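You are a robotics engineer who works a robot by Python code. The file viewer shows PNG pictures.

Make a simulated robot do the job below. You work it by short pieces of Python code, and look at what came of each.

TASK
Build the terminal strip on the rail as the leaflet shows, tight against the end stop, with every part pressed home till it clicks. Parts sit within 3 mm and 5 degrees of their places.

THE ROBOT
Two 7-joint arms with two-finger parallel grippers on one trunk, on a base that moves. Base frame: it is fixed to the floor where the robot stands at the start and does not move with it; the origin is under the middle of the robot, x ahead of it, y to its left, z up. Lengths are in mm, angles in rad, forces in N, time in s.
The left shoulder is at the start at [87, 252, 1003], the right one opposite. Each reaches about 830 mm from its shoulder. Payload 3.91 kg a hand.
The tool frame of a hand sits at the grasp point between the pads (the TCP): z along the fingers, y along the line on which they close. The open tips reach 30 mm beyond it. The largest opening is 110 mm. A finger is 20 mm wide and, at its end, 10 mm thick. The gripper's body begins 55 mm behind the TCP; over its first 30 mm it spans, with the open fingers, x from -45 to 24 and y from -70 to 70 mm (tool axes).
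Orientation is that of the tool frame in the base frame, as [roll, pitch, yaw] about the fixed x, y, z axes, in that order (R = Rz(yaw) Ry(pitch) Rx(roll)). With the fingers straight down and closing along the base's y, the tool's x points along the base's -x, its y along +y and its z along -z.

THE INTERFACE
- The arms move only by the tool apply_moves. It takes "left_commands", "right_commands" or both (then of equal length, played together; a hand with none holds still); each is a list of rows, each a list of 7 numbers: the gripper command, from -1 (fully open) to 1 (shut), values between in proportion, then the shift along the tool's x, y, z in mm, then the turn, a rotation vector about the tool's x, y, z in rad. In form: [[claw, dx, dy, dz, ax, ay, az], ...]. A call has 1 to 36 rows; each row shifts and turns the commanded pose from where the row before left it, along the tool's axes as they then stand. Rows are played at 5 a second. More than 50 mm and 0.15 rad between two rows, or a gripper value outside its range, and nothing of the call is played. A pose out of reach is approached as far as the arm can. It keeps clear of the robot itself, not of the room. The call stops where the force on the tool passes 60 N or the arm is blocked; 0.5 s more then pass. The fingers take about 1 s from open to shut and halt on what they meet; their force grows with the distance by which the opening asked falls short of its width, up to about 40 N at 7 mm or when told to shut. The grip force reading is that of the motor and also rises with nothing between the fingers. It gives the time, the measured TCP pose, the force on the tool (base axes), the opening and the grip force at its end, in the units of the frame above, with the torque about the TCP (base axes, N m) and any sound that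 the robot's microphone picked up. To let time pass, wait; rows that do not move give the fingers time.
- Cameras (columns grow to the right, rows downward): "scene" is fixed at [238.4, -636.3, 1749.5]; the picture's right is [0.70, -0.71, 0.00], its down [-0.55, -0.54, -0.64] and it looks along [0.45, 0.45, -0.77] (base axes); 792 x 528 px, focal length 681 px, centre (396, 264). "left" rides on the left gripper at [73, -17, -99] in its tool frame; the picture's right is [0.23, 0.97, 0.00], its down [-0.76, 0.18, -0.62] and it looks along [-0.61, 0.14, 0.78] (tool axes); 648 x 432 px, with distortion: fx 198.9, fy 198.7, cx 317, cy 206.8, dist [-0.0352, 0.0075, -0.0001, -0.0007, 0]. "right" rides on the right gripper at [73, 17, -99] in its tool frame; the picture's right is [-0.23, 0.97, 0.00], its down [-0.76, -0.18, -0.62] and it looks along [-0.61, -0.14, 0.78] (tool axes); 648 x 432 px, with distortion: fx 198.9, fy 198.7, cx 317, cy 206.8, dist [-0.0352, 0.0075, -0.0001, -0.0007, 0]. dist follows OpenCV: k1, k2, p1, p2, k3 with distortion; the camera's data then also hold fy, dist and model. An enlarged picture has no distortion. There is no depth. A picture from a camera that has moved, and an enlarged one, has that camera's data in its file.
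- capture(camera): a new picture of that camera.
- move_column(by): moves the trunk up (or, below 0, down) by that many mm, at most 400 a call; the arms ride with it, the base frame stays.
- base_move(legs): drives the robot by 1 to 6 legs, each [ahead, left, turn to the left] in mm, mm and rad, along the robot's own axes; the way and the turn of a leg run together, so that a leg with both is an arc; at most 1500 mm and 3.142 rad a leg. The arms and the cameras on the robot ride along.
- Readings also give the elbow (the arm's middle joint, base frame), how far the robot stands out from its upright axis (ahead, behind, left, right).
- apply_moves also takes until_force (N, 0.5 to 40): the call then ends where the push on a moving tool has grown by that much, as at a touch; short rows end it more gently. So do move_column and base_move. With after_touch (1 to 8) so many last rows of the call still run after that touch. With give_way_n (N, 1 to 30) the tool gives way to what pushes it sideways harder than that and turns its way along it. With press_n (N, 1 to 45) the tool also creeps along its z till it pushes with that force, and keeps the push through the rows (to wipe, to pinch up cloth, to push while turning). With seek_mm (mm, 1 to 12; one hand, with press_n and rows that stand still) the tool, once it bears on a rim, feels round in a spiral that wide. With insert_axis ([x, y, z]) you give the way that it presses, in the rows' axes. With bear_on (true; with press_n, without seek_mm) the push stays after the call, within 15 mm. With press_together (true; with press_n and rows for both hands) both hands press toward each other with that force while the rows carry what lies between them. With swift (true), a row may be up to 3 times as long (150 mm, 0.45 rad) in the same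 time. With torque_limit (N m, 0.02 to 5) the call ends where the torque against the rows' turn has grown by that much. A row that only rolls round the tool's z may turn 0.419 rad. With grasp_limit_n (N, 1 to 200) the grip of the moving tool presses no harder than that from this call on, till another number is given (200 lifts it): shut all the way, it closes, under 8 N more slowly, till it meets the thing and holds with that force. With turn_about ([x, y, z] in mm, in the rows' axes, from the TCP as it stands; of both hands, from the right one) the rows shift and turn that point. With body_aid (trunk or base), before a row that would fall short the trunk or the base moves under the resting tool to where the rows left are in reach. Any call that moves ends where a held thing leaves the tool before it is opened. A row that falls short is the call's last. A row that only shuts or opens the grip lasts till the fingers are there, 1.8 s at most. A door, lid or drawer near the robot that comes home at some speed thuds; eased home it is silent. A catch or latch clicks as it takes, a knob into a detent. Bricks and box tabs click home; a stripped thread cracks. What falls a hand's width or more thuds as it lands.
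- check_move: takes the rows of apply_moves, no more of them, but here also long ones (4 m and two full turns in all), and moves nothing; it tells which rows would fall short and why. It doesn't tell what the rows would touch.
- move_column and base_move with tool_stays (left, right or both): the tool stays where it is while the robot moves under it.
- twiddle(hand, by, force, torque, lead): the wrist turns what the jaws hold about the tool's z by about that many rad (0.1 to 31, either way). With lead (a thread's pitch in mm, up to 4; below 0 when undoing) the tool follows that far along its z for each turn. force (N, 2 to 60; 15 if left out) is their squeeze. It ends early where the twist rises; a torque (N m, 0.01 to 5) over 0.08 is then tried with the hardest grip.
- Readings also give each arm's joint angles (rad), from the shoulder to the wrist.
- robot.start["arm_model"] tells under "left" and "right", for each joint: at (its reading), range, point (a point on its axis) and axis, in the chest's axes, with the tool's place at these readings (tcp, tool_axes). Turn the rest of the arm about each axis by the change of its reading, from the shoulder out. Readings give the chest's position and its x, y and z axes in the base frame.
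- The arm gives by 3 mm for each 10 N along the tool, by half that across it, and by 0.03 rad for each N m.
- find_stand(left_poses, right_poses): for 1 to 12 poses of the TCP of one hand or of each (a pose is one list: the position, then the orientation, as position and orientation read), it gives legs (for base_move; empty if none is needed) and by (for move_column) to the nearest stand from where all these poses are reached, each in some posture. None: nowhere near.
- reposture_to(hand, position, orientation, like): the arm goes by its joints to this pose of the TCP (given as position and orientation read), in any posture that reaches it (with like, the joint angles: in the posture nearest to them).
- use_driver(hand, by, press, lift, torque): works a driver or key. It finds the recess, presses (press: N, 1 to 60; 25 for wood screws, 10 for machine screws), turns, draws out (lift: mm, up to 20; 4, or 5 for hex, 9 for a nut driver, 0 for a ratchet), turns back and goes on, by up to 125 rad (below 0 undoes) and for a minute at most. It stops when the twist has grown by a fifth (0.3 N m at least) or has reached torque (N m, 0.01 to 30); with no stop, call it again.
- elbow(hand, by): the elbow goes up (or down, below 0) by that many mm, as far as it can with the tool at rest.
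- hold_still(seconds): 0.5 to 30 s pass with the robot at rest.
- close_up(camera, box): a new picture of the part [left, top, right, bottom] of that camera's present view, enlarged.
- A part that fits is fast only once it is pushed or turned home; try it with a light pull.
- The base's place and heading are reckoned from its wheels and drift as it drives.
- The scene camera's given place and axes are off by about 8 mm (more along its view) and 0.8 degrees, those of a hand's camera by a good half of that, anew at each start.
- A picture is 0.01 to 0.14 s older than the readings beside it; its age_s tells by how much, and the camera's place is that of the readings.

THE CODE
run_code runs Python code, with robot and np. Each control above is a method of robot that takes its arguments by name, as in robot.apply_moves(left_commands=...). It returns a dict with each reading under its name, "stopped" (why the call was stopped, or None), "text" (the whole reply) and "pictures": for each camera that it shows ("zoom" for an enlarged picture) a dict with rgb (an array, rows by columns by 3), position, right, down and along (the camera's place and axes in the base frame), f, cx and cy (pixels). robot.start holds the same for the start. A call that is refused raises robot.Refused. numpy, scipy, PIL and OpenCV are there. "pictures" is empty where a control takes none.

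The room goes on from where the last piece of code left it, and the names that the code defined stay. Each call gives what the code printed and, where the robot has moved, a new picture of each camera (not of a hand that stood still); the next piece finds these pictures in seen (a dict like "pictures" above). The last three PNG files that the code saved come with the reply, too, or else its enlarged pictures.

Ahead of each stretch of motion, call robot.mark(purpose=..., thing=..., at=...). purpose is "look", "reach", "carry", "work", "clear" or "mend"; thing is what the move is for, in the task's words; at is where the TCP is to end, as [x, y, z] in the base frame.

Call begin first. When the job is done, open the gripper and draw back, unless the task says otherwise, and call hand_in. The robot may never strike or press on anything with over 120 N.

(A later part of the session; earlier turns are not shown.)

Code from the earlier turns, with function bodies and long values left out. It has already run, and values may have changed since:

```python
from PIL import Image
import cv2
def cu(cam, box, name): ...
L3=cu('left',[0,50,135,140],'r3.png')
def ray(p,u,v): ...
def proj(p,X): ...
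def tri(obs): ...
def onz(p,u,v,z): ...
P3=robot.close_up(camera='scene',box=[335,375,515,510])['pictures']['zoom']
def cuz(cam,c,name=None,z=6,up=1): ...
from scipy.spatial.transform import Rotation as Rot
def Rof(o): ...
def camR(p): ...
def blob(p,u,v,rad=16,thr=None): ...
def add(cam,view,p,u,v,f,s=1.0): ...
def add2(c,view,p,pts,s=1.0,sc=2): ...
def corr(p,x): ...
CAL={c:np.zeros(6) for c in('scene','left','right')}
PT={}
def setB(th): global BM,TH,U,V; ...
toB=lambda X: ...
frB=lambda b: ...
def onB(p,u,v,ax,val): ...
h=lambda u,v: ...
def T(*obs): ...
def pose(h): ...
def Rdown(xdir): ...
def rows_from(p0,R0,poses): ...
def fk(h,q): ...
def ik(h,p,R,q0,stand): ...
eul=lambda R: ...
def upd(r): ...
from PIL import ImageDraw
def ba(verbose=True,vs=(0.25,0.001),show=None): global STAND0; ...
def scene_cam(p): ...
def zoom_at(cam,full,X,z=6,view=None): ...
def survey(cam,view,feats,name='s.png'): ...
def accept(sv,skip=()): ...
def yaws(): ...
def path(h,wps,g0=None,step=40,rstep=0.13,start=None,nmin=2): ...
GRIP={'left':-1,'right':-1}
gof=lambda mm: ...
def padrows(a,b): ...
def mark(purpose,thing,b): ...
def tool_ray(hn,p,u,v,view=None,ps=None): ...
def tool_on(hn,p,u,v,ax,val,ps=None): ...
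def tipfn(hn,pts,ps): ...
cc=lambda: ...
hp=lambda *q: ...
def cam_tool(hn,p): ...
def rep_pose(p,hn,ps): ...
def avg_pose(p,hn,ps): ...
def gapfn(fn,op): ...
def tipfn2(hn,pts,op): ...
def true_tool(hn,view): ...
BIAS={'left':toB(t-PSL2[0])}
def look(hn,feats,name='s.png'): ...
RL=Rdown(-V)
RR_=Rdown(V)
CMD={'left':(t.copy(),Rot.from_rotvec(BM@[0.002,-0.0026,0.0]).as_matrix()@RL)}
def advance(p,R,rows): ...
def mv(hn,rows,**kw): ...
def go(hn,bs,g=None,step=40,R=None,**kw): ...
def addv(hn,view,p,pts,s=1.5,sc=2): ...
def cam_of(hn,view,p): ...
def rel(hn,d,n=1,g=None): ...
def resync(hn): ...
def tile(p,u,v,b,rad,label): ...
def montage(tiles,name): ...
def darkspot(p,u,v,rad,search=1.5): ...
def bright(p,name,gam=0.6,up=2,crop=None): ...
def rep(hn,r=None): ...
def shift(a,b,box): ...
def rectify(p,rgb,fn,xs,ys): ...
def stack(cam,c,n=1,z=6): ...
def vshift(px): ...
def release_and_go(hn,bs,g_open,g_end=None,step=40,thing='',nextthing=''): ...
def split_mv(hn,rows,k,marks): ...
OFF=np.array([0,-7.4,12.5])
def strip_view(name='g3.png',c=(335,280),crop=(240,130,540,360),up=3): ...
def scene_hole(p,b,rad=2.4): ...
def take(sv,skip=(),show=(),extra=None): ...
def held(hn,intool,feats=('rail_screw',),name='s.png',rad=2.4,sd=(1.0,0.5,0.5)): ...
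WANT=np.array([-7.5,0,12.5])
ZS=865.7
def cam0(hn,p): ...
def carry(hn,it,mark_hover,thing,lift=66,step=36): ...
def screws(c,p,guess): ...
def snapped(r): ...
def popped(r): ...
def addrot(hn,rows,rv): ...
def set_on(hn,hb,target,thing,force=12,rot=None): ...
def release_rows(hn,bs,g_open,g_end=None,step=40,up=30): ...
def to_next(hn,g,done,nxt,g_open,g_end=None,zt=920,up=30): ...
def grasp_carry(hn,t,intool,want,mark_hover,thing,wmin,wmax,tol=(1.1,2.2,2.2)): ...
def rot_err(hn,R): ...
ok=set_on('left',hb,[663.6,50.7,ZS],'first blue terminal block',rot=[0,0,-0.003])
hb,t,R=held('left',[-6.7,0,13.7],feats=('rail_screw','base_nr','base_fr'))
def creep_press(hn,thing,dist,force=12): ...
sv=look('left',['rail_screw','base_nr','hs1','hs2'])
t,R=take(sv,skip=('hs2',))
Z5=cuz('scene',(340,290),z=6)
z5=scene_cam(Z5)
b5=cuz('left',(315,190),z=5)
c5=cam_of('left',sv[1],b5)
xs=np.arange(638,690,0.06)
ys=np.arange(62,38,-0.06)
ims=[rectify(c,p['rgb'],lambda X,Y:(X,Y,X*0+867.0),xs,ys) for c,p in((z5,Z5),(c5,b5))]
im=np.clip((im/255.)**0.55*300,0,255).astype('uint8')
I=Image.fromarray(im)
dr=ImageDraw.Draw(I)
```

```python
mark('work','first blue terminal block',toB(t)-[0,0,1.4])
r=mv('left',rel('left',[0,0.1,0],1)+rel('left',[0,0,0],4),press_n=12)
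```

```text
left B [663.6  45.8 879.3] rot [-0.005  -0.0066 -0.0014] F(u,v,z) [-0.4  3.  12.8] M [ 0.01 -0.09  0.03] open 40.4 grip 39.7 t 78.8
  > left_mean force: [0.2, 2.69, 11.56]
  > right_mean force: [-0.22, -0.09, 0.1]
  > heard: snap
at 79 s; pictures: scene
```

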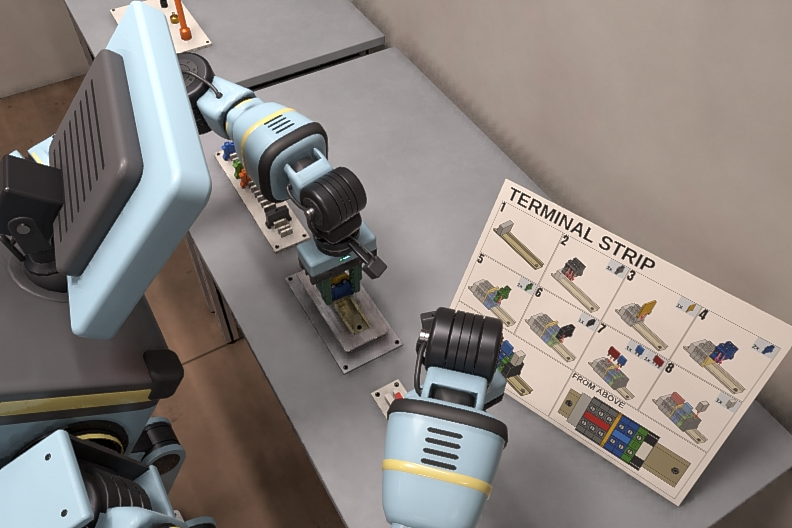

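```python
BIAS['left']=np.array([-0.3,-0.3,-0.6])
g=toB(PT['h8'])+OFF
ok=to_next('left',g,'first blue terminal block','second blue terminal block',gof(62))
sv=look('left',['tray_nl','tray_fl','h6','h8'])
Z6=strip_view(crop=(240,130,580,420))
print('holes',[scene_hole(Z6,[663.4,v,ZS]).round(2) for v in(85.5,75.4,50.7)])
```

```text
left B [662.9  44.9 877.2] rot [-0.003   0.0016 -0.0004] F(u,v,z) [ 0.1 -0.7  0. ] M [-0.   -0.03  0.03] open 62.3 grip 0.0 t 79.5
left B [653.1 478.  851.3] rot [-0.002   0.0046 -0.0014] F(u,v,z) [ 0.2 -0.4 -0.1] M [-0.02 -0.01  0.01] open 62.3 grip 0.1 t 82.8
holes [array([663.5 ,  85.48, 865.7 ]), array([663.5 ,  75.33, 865.7 ]), array([663.46,  50.82, 865.7 ])]
at 83 s; pictures: scene, left, s.png, g3.png
```

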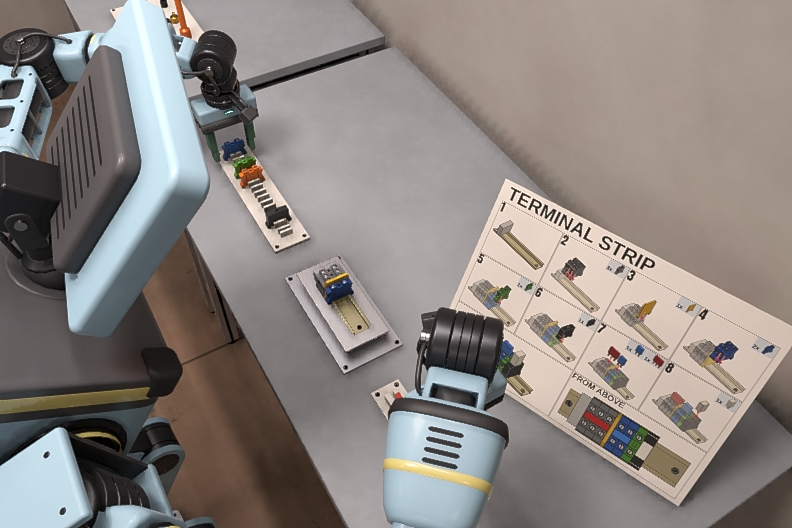

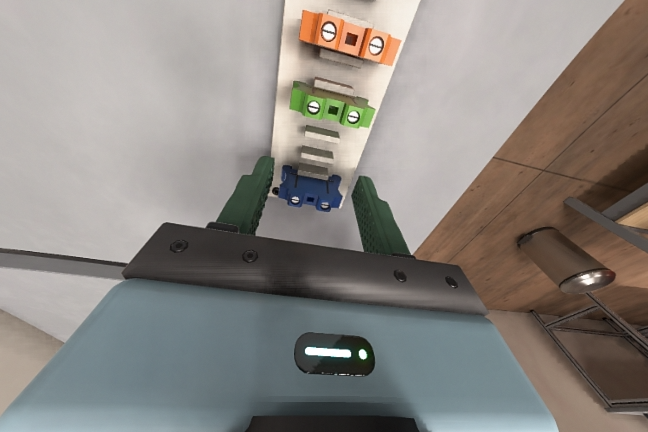

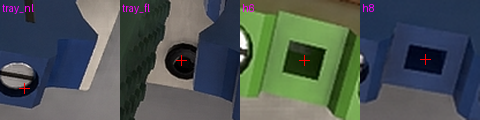

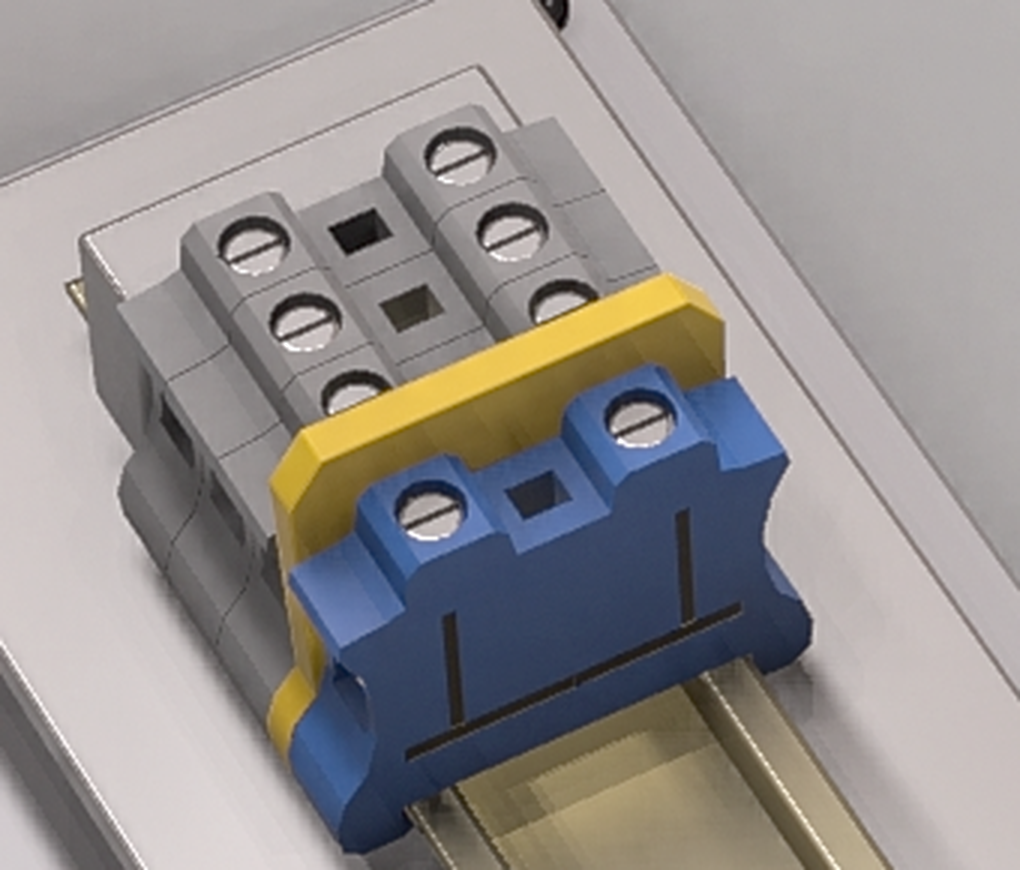

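```python
PT['hs4']=frB([663.5,50.8,ZS])
t,R=take(sv,skip=('tray_nl','tray_fl'),show=['h8'])
it=grasp_carry('left',t,R.T@(PT['h8']-t),WANT,[663.3,40.6-3.2,ZS+7.5],'second blue terminal block',37,44)
if it is not None: hb,t,R=held('left',it,feats=('rail_screw','base_nr','base_fr'))
```

```text
left25 true [651.7 478.9 851.6] bias [-1.4  0.9  0.3] rot [-0.0018  0.0046 -0.0027] max res 1.0
   h8 [653.8 486.1 839.9] in tool [-7.2 -2.1 11.7]
left B [651.5 480.1 853.2] rot [-0.001   0.0006  0.0026] F(u,v,z) [ 0.3 -1.1  0.4] M [-0.03 -0.01  0.03] open 40.0 grip 39.5 t 83.8
  > left_mean force: [-0.22, 0.03, 0.56]
  > right_mean force: [-0.03, -0.21, -0.1]
left B [664.5  28.8 884. ] rot [-0.002  -0.0026  0.0026] F(u,v,z) [-0.3  0.1 -0.1] M [-0.01  0.01  0.02] open 40.0 grip 40.1 t 87.7
left26 true [664.1  29.2 884.2] bias [-0.5  0.4  0.2] rot [-0.0023 -0.0025  0.0002] max res 1.3
   held point [663.5  36.2 872.7] in tool [-7.   0.6 11.5]
at 88 s; pictures: scene, left, s.png
```

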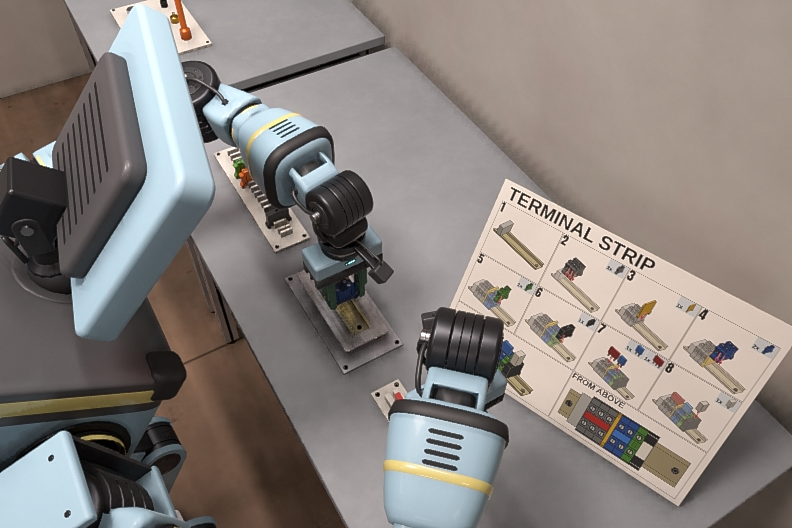

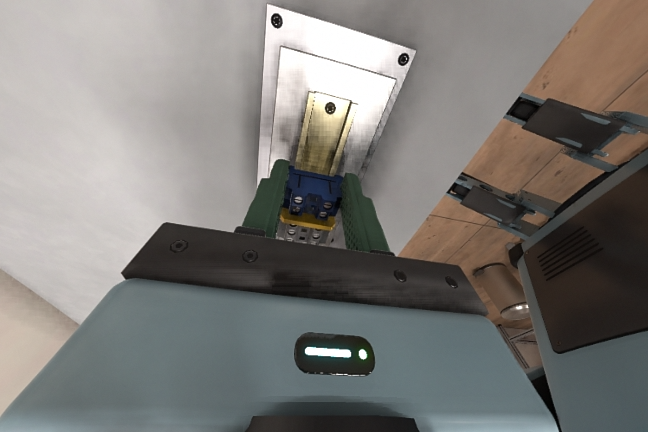

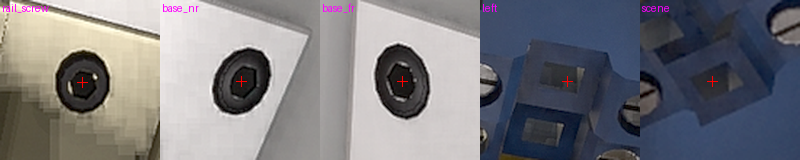

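```python
def set_on(hn,hb,target,thing,force=12,rot=None):
    d=np.array(target)-hb; z0=pose(hn)[0][2]
    mark('carry',thing,toB(pose(hn)[0])+d)
    first=rel(hn,[d[0],(d[1]-0.8)*0.6,-2.0],1)
    if rot is not None: first=addrot(hn,first,rot)
    rows=first+rel(hn,[0,(d[1]-0.8)*0.4,d[2]+2.0+1.3],3)+rel(hn,[0,3.6,0],14)
    r=mv(hn,rows,until_force=1.3)
    if r['stopped']: resync(hn)
    if popped(r): return False
    if snapped(r): return True
    low=pose(hn)[0][2]-(z0+d[2])
    early=r['stopped'] and int(r['stopped'].split('row ')[1].split(' ')[0])<=5
    if low>3.0 or early or not r['stopped']: print('check first; above seat by',low.round(1)); return False
    mark('work',thing,toB(pose(hn)[0])-[0,0,max(low,0)])
    r=mv(hn,rel(hn,[0,0.15,0],1)+rel(hn,[0,0,0],4),press_n=force)
    return snapped(r) and not popped(r)
sv=look('left',['rail_screw','base_nr','base_fr']); t,R=take(sv); hb=toB(t+R@[-7.0,-0.1,11.6]); print(hb.round(1))
ok=set_on('left',hb,[663.5,40.6,ZS],'second blue terminal block'); print(ok)
```

```text
left27 true [664.   29.2 884. ] bias [-0.5  0.4 -0. ] rot [-0.0024 -0.0026  0.0003] max res 0.7
[664.1  36.2 872.4]
left B [663.6  35.1 880. ] rot [-0.002  -0.0026  0.0006] F(u,v,z) [-0.9 -0.3 -0.2] M [-0.03 -0.01 -0.03] open 40.0 grip 40.4 t 89.6
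  > stopped in row 7 (left hand): the force on the tool changed by as much as was asked; the commanded pose now lies on the row's line, as far along as the tool got
left B [663.9  33.9 878.9] rot [-0.002   0.0016  0.0036] F(u,v,z) [-0.3 -1.6 11.5] M [0.08 0.11 0.04] open 40.0 grip 40.0 t 90.7
  > left_mean force: [-0.18, -1.22, 12.34]
  > right_mean force: [0.25, -0.09, 0.03]
  > heard: snap
True
at 91 s; pictures: scene, left, s.png
```

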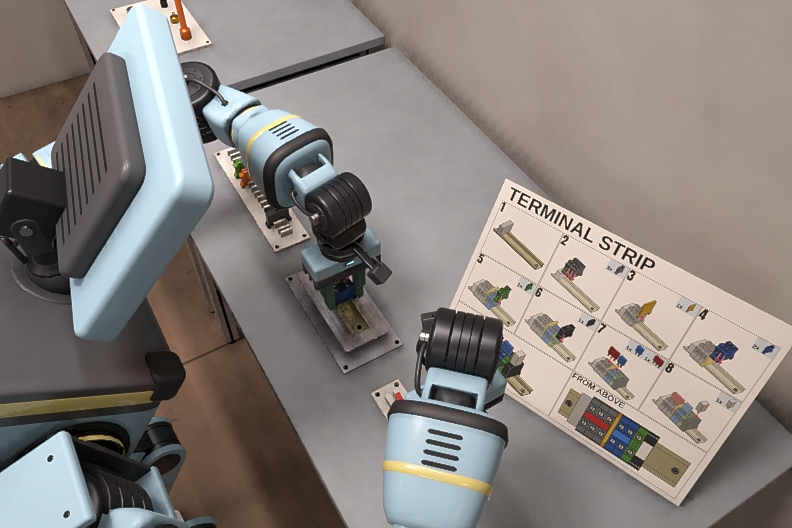

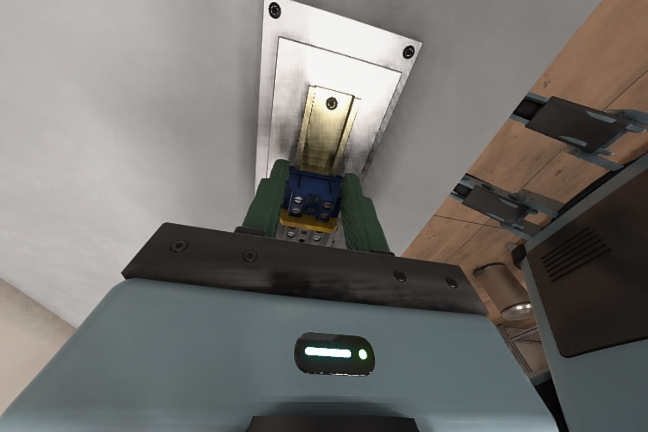

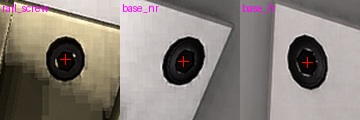

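```python
BIAS['left']=np.array([-0.5,-0.2,-0.6])
g=toB(PT['h6'])+OFF+[0.5,0,0]
ok=to_next('left',g,'second blue terminal block','green terminal block',gof(62))
sv=look('left',['tray_nl','h5','h6'])
Z7=strip_view(crop=(250,140,600,440))
print('holes',[scene_hole(Z7,[663.4,v,ZS]).round(2) for v in(85.5,75.4,50.8,40.6)])
```

```text
left B [663.5  33.7 876.8] rot [-0.002   0.0016  0.0016] F(u,v,z) [-0.1 -0.   0.1] M [-0.02  0.04  0.  ] open 62.1 grip 0.0 t 91.4
left B [653.6 420.7 851.6] rot [-0.002   0.0016  0.0016] F(u,v,z) [ 0.3  1.3 -0.1] M [0.   0.02 0.  ] open 62.1 grip 0.1 t 94.4
holes [array([663.5 ,  85.48, 865.7 ]), array([663.5 ,  75.33, 865.7 ]), array([663.46,  50.82, 865.7 ]), array([663.52,  40.55, 865.7 ])]
at 94 s; pictures: scene, left, s.png, g3.png
```

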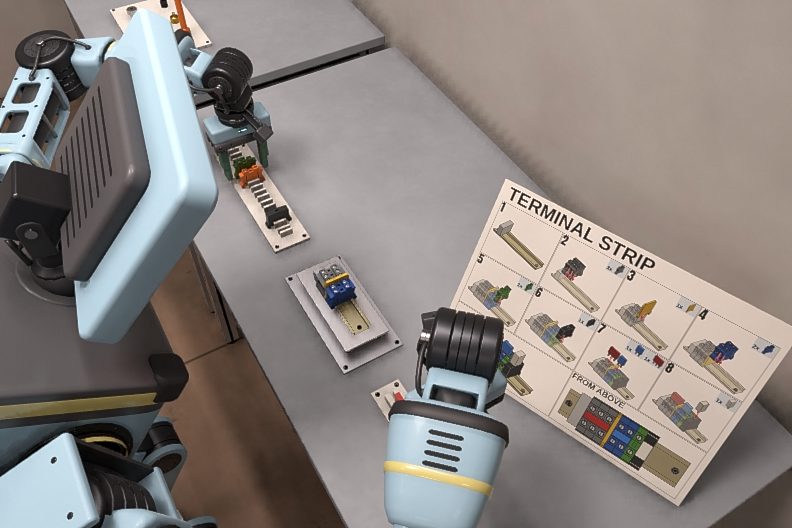

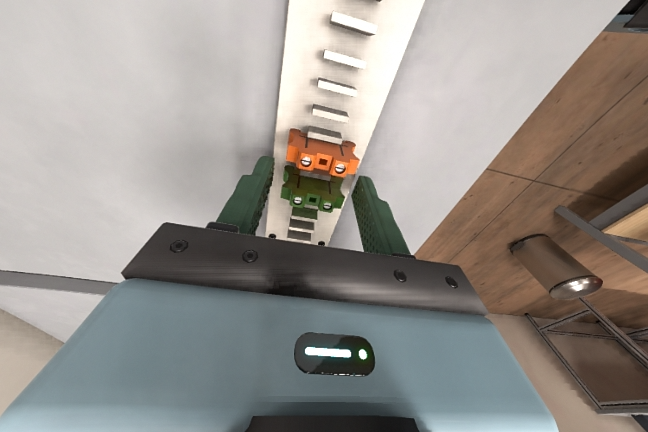

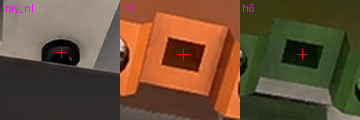

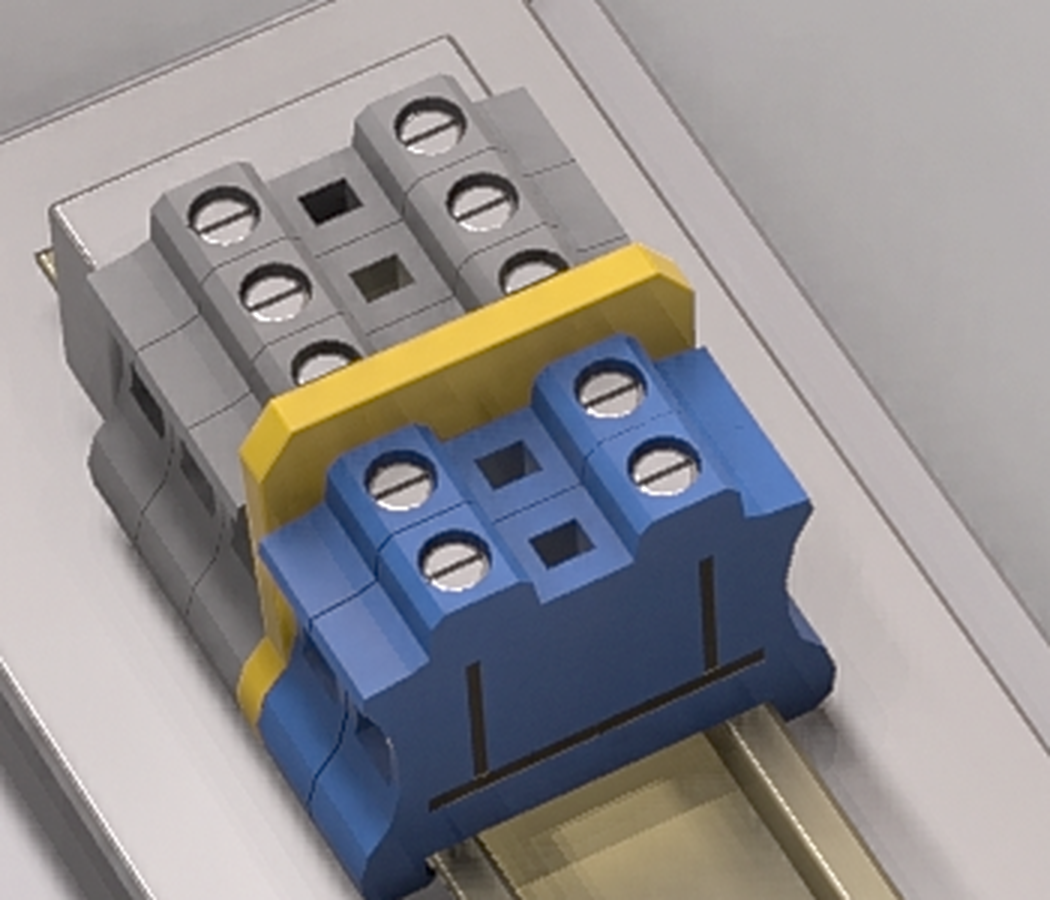

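```python
PT['hs5']=frB([663.5,40.55,ZS])
t,R=take(sv,skip=('tray_nl',),show=['h6'])
it=grasp_carry('left',t,R.T@(PT['h6']-t),WANT,[663.2,30.35-3.0,ZS+7.5],'green terminal block',37,44)
if it is not None:
    sv=look('left',['rail_screw','base_nr','base_fr']); t,R=take(sv)
    def hole_in_tool(zt,name='g.png'):
        """rectified top view of the held part in the tool's own frame"""
        p=cuz('left',(315,195),z=5); tc,Rc=cam_tool('left',p); c=corr(p,CAL['left'])
        X,Y=np.meshgrid(np.arange(-16,16,0.05),np.arange(-16,0,0.05))
        P=tc+np.stack([Y.ravel(),X.ravel(),X.ravel()*0+zt],1)@Rc.T
        uv=proj(c,P).astype(np.float32).reshape(X.shape+(2,)); im=cv2.remap(p['rgb'],uv[...,0],uv[...,1],cv2.INTER_CUBIC)
        I=Image.fromarray(np.clip((im/255.)**0.55*320,0,255).astype('uint8')); dr=ImageDraw.Draw(I)
        for x in range(-14,0,2): y=(x+16)/0.05; dr.text((4,y-5),str(x),fill=(255,0,0)); dr.line([314,y,326,y],fill=(255,0,0))
        I.save(name)
    hole_in_tool(it[2]); print(it.round(2),toB(t+R@it).round(1))
```

```text
left28 true [653.3 419.3 851.2] bias [-0.3 -1.4 -0.4] rot [-0.0025  0.0012  0.0002] max res 0.5
   h6 [653.7 426.2 839.9] in tool [-7.  -0.4 11.3]
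left B [653.7 418.7 851.2] rot [-0.002   0.0004  0.0016] F(u,v,z) [-0.5 -0.3  0.5] M [-0.01  0.02 -0.03] open 40.2 grip 39.6 t 95.5
  > left_mean force: [0.22, 0.0, 0.13]
  > right_mean force: [-0.09, -0.06, -0.18]
left B [663.6  20.1 885.7] rot [-0.002   0.0004  0.0016] F(u,v,z) [-0.5 -0.5 -0.8] M [ 0.01 -0.02  0.03] open 40.2 grip 39.9 t 99.0
left29 true [663.8  19.6 884.8] bias [ 0.1 -0.5 -0.9] rot [-0.0038  0.0012 -0.0004] max res 0.6
[-6.97  0.   11.32] [663.7  26.6 873.4]
at 99 s; pictures: scene, left, s.png, g.png
```

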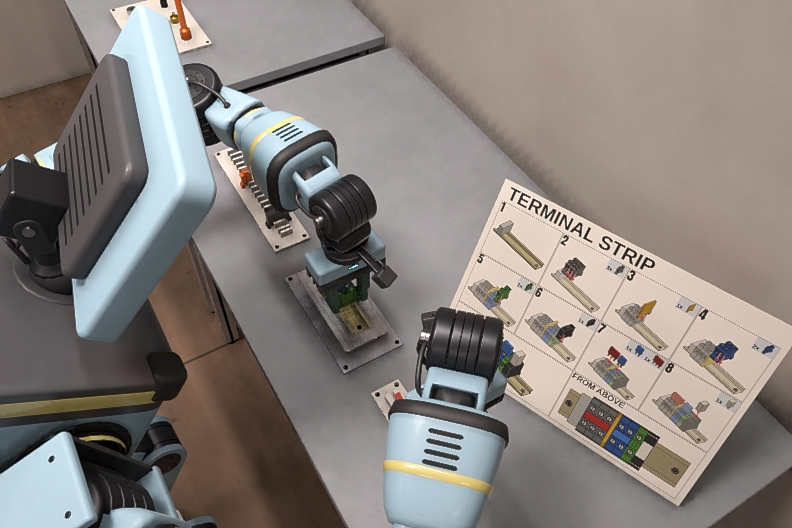

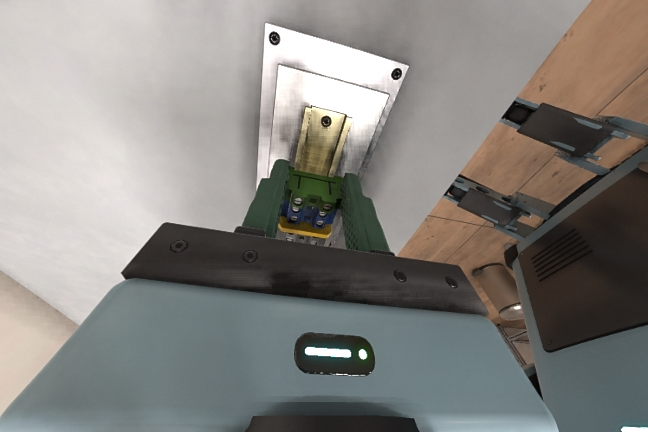

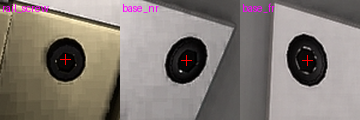

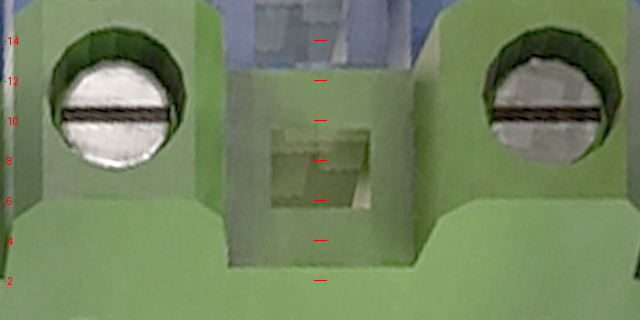

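```python
hb=toB(t+R@[-7.6,0,11.3]); print(hb.round(1))
ok=set_on('left',hb,[663.5,30.35,ZS],'green terminal block'); print(ok)
```

```text
[663.7  27.2 873.4]
left B [664.4  24.1 878.8] rot [-0.002   0.0016  0.0016] F(u,v,z) [-0.4  0.6  0.5] M [0.05 0.02 0.04] open 40.2 grip 39.9 t 100.9
  > stopped in row 7 (left hand): the force on the tool changed by as much as was asked; the commanded pose now lies on the row's line, as far along as the tool got
left B [663.9  23.5 877.9] rot [-0.002   0.0004  0.0016] F(u,v,z) [-0.5  0.7 12.4] M [0.13 0.09 0.  ] open 40.2 grip 39.6 t 102.1
  > left_mean force: [0.2, 0.81, 12.47]
  > right_mean force: [-0.16, -0.13, -0.01]
  > heard: snap
True
at 102 s; pictures: scene, left
```

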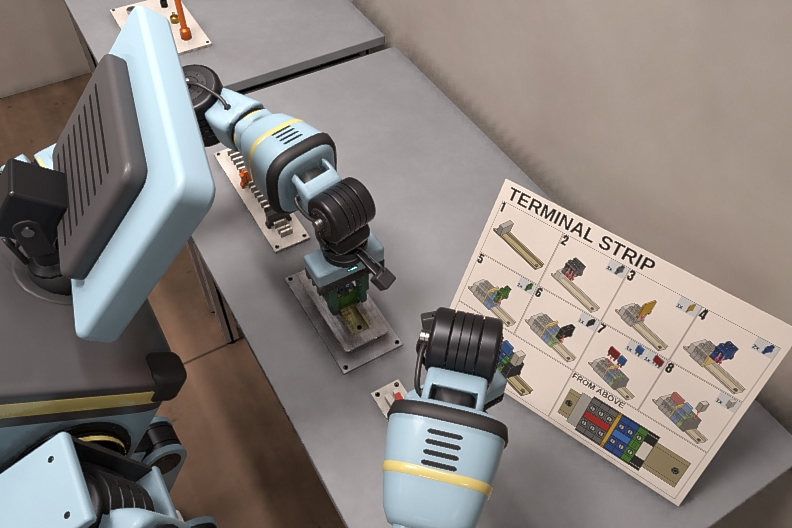

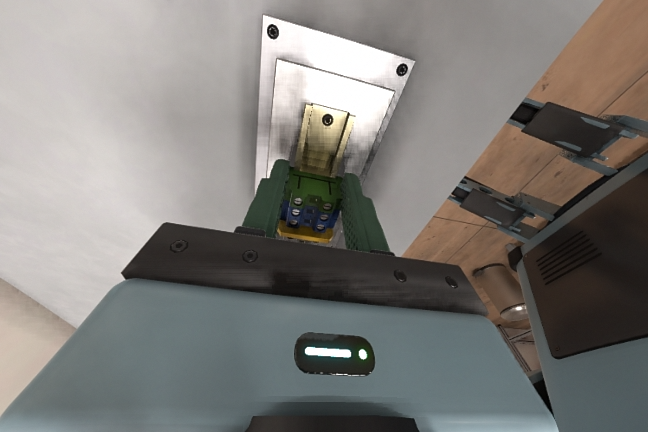

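```python
BIAS['left']=np.array([-0.3,-0.4,-0.6])
g=toB(PT['h1'])+[0.3,-6.5,13.0]
ok=to_next('left',g,'green terminal block','black end clamp',gof(62))
sv=look('left',['tray_nr','tray_fr','h1'])
Z8=strip_view(crop=(250,140,620,470),up=2)
print('holes',[scene_hole(Z8,[663.4,v,ZS]).round(2) for v in(85.5,75.4,50.8,40.6,30.4)])
t,R=take(sv,show=['h1'])
```

```text
left B [663.6  22.1 876.7] rot [-0.002   0.0004  0.0016] F(u,v,z) [-0.1 -0.7  0.5] M [ 0.01 -0.03 -0.02] open 62.6 grip 0.0 t 102.8
left B [652.4 268.9 852.6] rot [-0.002   0.0004  0.0016] F(u,v,z) [-0.2  0.3  0.3] M [ 0.02 -0.03  0.  ] open 62.6 grip 0.2 t 105.4
holes [array([663.5 ,  85.49, 865.7 ]), array([663.5 ,  75.33, 865.7 ]), array([663.46,  50.82, 865.7 ]), array([663.51,  40.55, 865.7 ]), array([663.5 ,  30.31, 865.7 ])]
left30 true [652.7 269.7 852.4] bias [ 0.3  0.8 -0.2] rot [-0.0007 -0.0011 -0.001 ] max res 0.8
   h1 [653.5 276.1 840.1] in tool [-6.4 -0.8 12.3]
at 105 s; pictures: scene, left, s.png, g3.png
```

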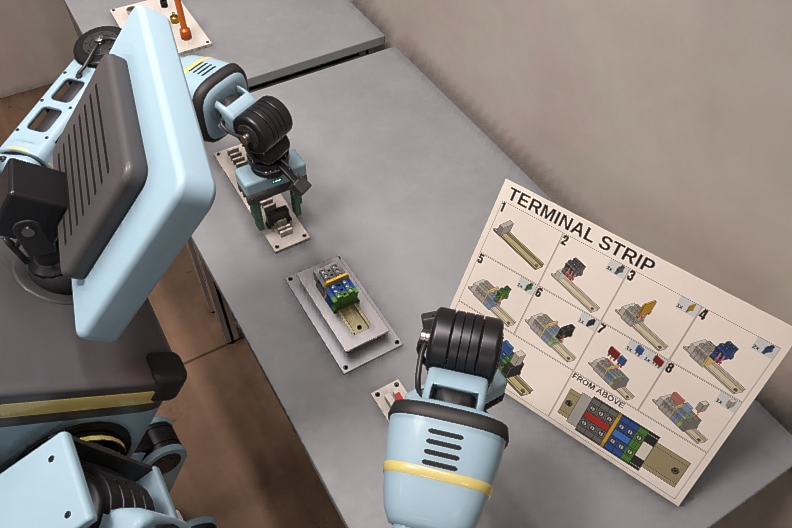

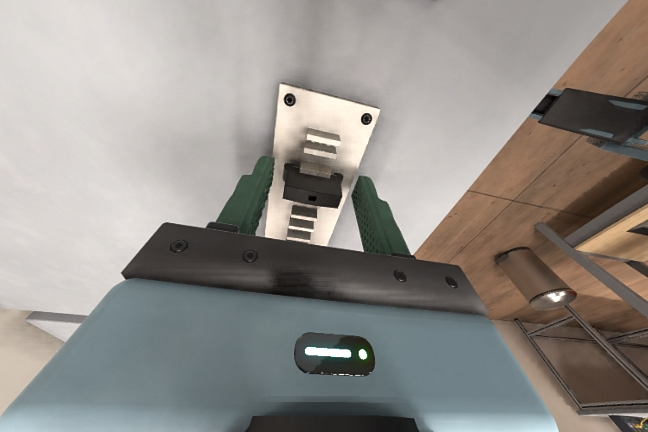

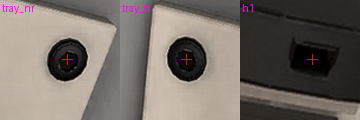

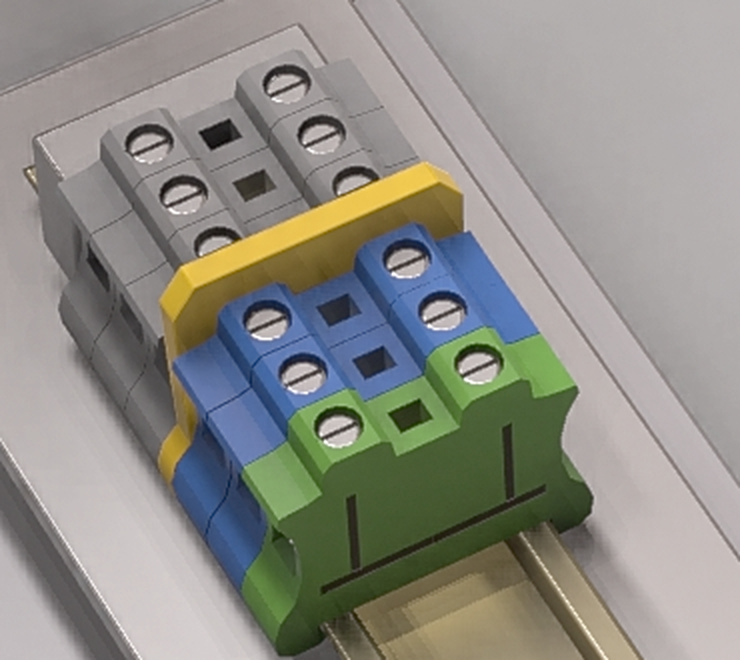

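```python
PT['hs6']=frB([663.5,30.31,ZS])
it=grasp_carry('left',t,R.T@(PT['h1']-t),np.array([-6.5,0,12.5]),[663.3,19.1-3.0,865.9+7.5],'black end clamp',37,45)
if it is not None:
    sv=look('left',['rail_screw','base_nr','base_fr']); t,R=take(sv)
    hole_in_tool(it[2]); print(it.round(2),toB(t+R@it).round(1))
```

```text
left B [652.5 268.9 852.7] rot [-0.002   0.0004  0.0016] F(u,v,z) [ 0.5  0.6 -0.2] M [ 0.03 -0.01  0.01] open 40.0 grip 39.4 t 105.9
  > left_mean force: [-0.31, 0.38, 0.13]
  > right_mean force: [-0.19, -0.23, 0.06]
left B [665.6  10.  886.1] rot [-0.002   0.0004  0.0016] F(u,v,z) [ 0.3 -0.4  0.1] M [-0.06 -0.01 -0.04] open 39.9 grip 40.2 t 108.5
left31 true [664.8   9.3 886. ] bias [-0.8 -0.7 -0.1] rot [-0.003   0.0006  0.0017] max res 0.6
[-6.39  0.   12.32] [664.8  15.6 873.7]
at 109 s; pictures: scene, left, s.png, g.png
```

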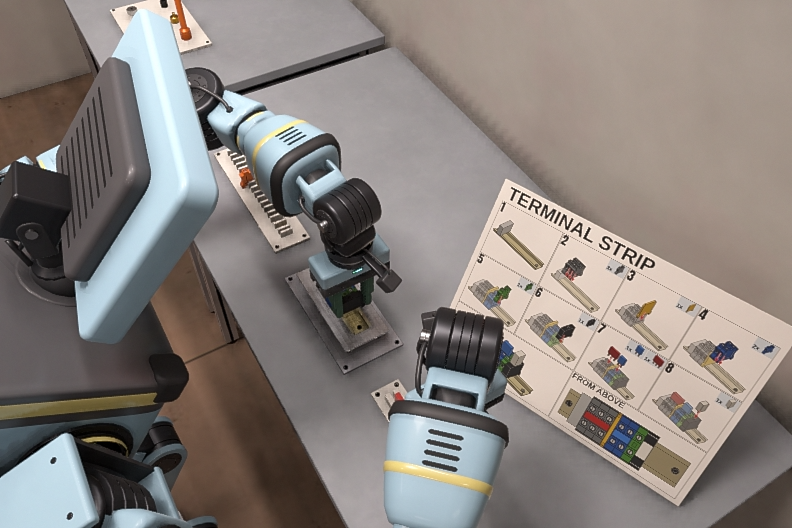

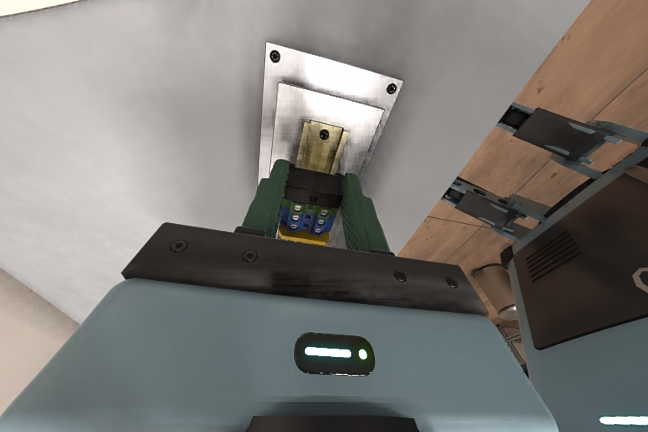

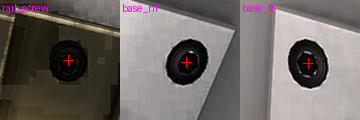

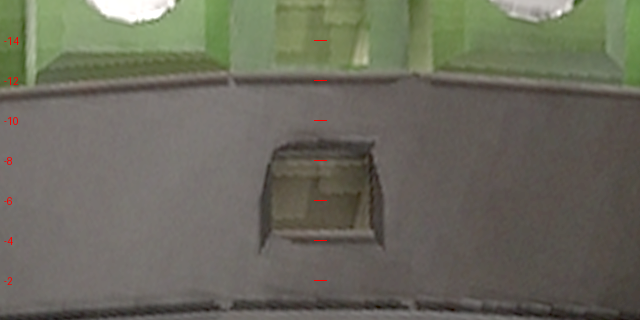

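```python
hb=toB(t+R@[-6.5,0,12.3]); print(hb.round(1))
ok=set_on('left',hb,[663.65,19.1,865.9],'black end clamp'); print(ok)
```

```text
[664.8  15.7 873.7]
left B [663.3  12.1 879.1] rot [-0.002   0.0004  0.0016] F(u,v,z) [0.  0.3 0.3] M [ 0.   -0.01  0.01] open 39.9 grip 39.7 t 110.3
  > stopped in row 6 (left hand): the force on the tool changed by as much as was asked; the commanded pose now lies on the row's line, as far along as the tool got
left B [665.1  13.5 878.1] rot [ 0.     -0.0016  0.0026] F(u,v,z) [ 0.7  3.3 10.3] M [ 0.12  0.07 -0.03] open 39.9 grip 39.7 t 111.5
  > left_mean force: [1.04, 1.62, 12.33]
  > right_mean force: [-0.05, 0.11, -0.05]
  > heard: snap
True
at 112 s; pictures: scene, left
```

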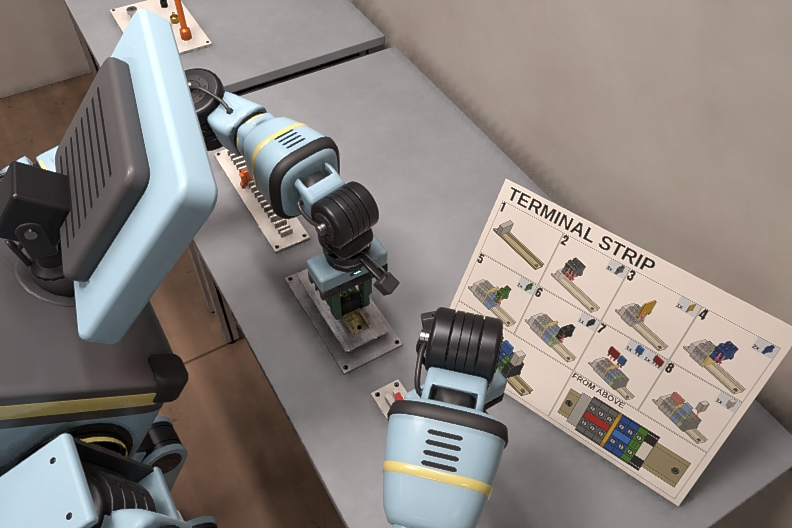

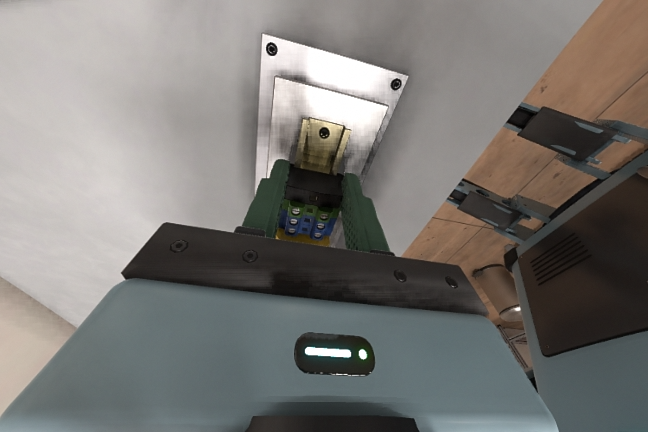

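```python
svR=look('right',['sm_nr','sm_fr']); tR,RRt=take(svR); CMD['right']=(tR.copy(),RR_.copy())
Q1=cuz('right',(305,45),z=4.5); bright(Q1,'g.png',gam=0.9)
Q2=cuz('right',(316,110),z=6); bright(Q2,'g2.png',gam=1.2)
bright(P3,'g3.png',gam=1.1,up=3,crop=(230,40,530,400))
```

```text
right32 true [ 648.5 -279.   960.1] bias [-0.1  1.1 -0.7] rot [-0.0009 -0.0013  0.0049] max res 1.6
at 112 s; pictures: g.png, g2.png, g3.png
```

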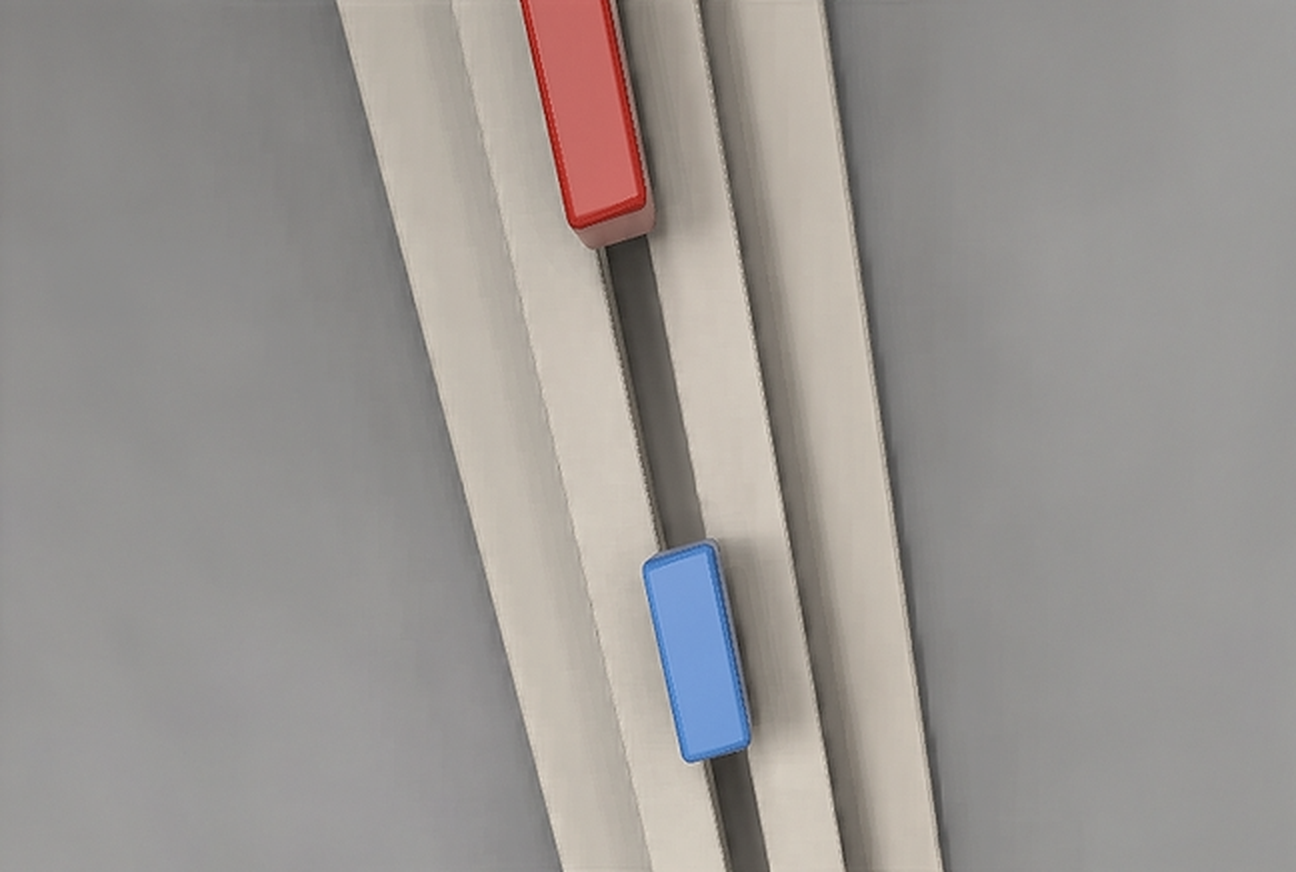

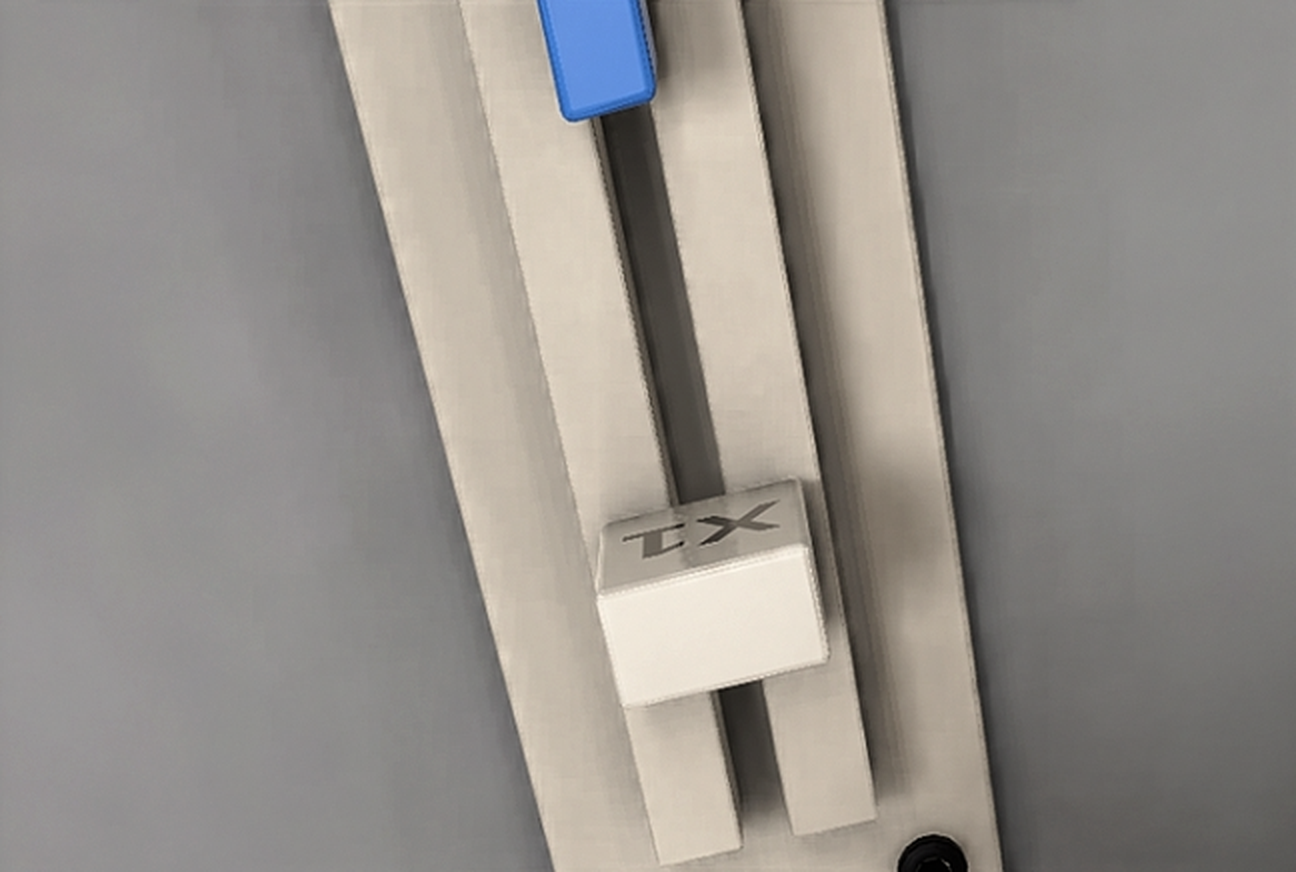

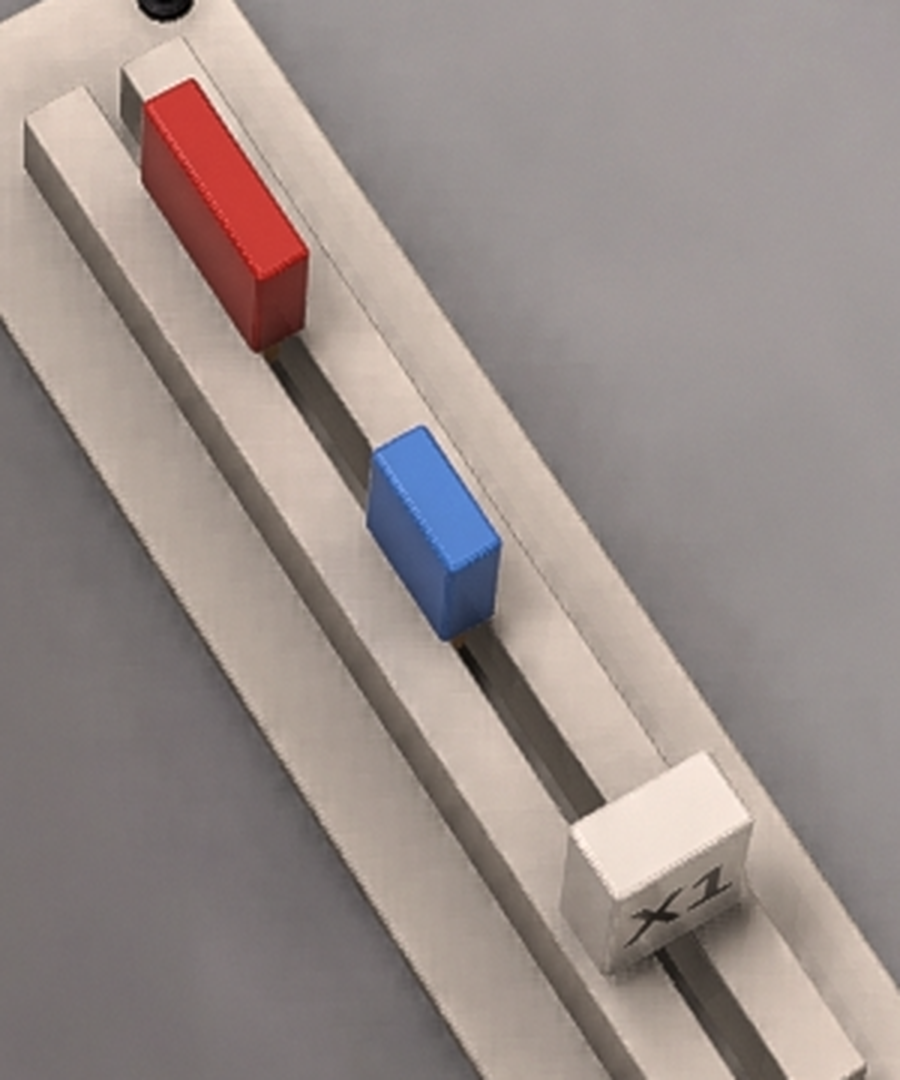

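```python
q1=cam_of('right',svR[1],Q1); q2=cam_of('right',svR[1],Q2); p3=scene_cam(P3)
s3=lambda u,v:(230+(u+.5)/3-.5,40+(v+.5)/3-.5)
def TT(n,*o):
    X,e=tri(o); print(n,toB(X).round(1),e); return toB(X)
a=TT('red top near -v',(q1,*h(570,230)),(p3,*s3(257,280))); b=TT('red top far -v',(q1,*h(648,207)),(p3,*s3(309,252)))
c=TT('red bottom near -v',(q1,*h(592,250)),(p3,*s3(256,353))); TT('red bottom far -v',(q1,*h(656,231)),(p3,*s3(305,325)))
zt=(a[2]+b[2])/2; print('red +v corners',onB(p3,*s3(143,102),2,zt).round(1),onB(p3,*s3(193,77),2,zt).round(1))
B4=[TT('blue',(q1,*h(*x)),(p3,*s3(*y))) for x,y in(((642,562),(372,451)),((713,542),(424,424)),((752,748),(502,542)),((684,765),(451,571)))]
M4=[TT('marker',(q2,*h(*x)),(p3,*s3(*y))) for x,y in(((597,597),(569,825)),((808,543),(705,751)),((828,661),(754,820)),((623,708),(617,898)))]
TT('marker bottom near -v',(p3,*s3(609,974)),(cam0('left',L3),*(0,0))) if False else None
print('marker bottom',onB(p3,*s3(609,974),1,np.mean([M4[2][1],M4[3][1]])).round(1))
TT('slot bar end top',(q2,*h(660,865)),(p3,*s3(0,0))) if False else None
print('bar top vs plate',onB(p3,*s3(26,119),0,641.5).round(1))
print(np.mean(B4,0).round(1),np.mean(M4,0).round(1))
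```

```text
red top near -v [ 649.6 -178.6  837.2] [0.2, 0.2]
red top far -v [ 657.2 -178.6  837.3] [0.3, 0.3]
red bottom near -v [ 650.1 -178.6  816.8] [0.3, 0.3]
red bottom far -v [ 657.1 -178.8  817.9] [0.2, 0.2]
red +v corners [ 649.8 -150.   837.2] [ 657.  -150.2  837.2]
blue [ 649.9 -204.9  836.5] [0.0, 0.0]
blue [ 657.5 -204.9  836. ] [0.0, 0.0]
blue [ 657.3 -223.4  837.1] [0.2, 0.2]
blue [ 649.7 -223.4  837.2] [0.0, 0.0]
marker [ 643.9 -258.9  840. ] [0.1, 0.1]
marker [ 663.2 -258.9  838.9] [0.0, 0.0]
marker [ 663.3 -269.2  839.4] [0.1, 0.1]
marker [ 644.  -269.2  839.6] [0.0, 0.0]
marker bottom [ 644.6 -269.2  816.3]
bar top vs plate [ 641.5 -135.   816.3]
[ 653.6 -214.2  836.7] [ 653.6 -264.   839.5]
at 112 s; pictures: none, as the robot has not moved
```

```python
BIAS['left']=np.array([-0.5,-0.4,-0.5])
rows,_,b=release_rows('left',[],gof(62))
mark('clear','black end clamp',b); r=mv('left',rows)
if not popped(r):
    RP=Rdown(-U)
    a=path('left',[(frB(b+[0,0,32]),RL,gof(62)),(frB([660,45,928]),Rot.from_rotvec([0,0,-0.1]).as_matrix()@RL,gof(62)),(frB([645,300,955]),RP,gof(110))],start=CMD['left'])
    RED=np.array([653.4,-164.4,837.0]); g=RED+[0,0,19.5]
    bb=path('right',[(frB([652,-185,905]),RR_,gof(30)),(frB(g+[0,0,25]),RR_,gof(30)),(frB(g),RR_,gof(30))],start=CMD['right'],step=15)
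    print(len(a),len(bb))
    n=max(len(a),len(bb)+2); bb=[[GRIP['right'],0,0,0,0,0,0]]*(n-len(bb))+bb; a,bb=padrows(a,bb)
    ck=robot.check_move(left_commands=a,right_commands=bb)['text']; print(ck)
    if 'every row' in ck:
        mark('reach','red bridge',g)
        r=upd(robot.apply_moves(left_commands=a,right_commands=bb))
        for hn,rw in(('left',a),('right',bb)): GRIP[hn]=rw[-1][0]; CMD[hn]=advance(*CMD[hn],rw)
        rep('left',r); rep('right')
        svR=look('right',['sm_nl','sm_fl','sm_nr','sm_fr'],'s.png'); Q3=cuz('right',(320,175),z=4); bright(Q3,'g.png',gam=0.9)
```

```text
left B [662.5  12.6 876.4] rot [ 0.     -0.0016  0.0026] F(u,v,z) [0.3 0.2 0.1] M [-0.02  0.03  0.03] open 62.1 grip 0.1 t 112.2
15 13
every row is in reach
left B [643.5 299.6 955.3] rot [ 0.0019 -0.0028 -1.5676] F(u,v,z) [0.1 0.1 0.1] M [ 0.02  0.   -0.03] open 108.5 grip 0.1 t 115.7
right B [ 651.5 -165.5  859. ] rot [ 0.003  -0.0006  0.005 ] F(u,v,z) [ 0.9  0.1 -0.1] M [ 0.    0.   -0.01] open 30.3 grip 0.1 t 115.7
at 116 s; pictures: scene, right, left, s.png, g.png
```

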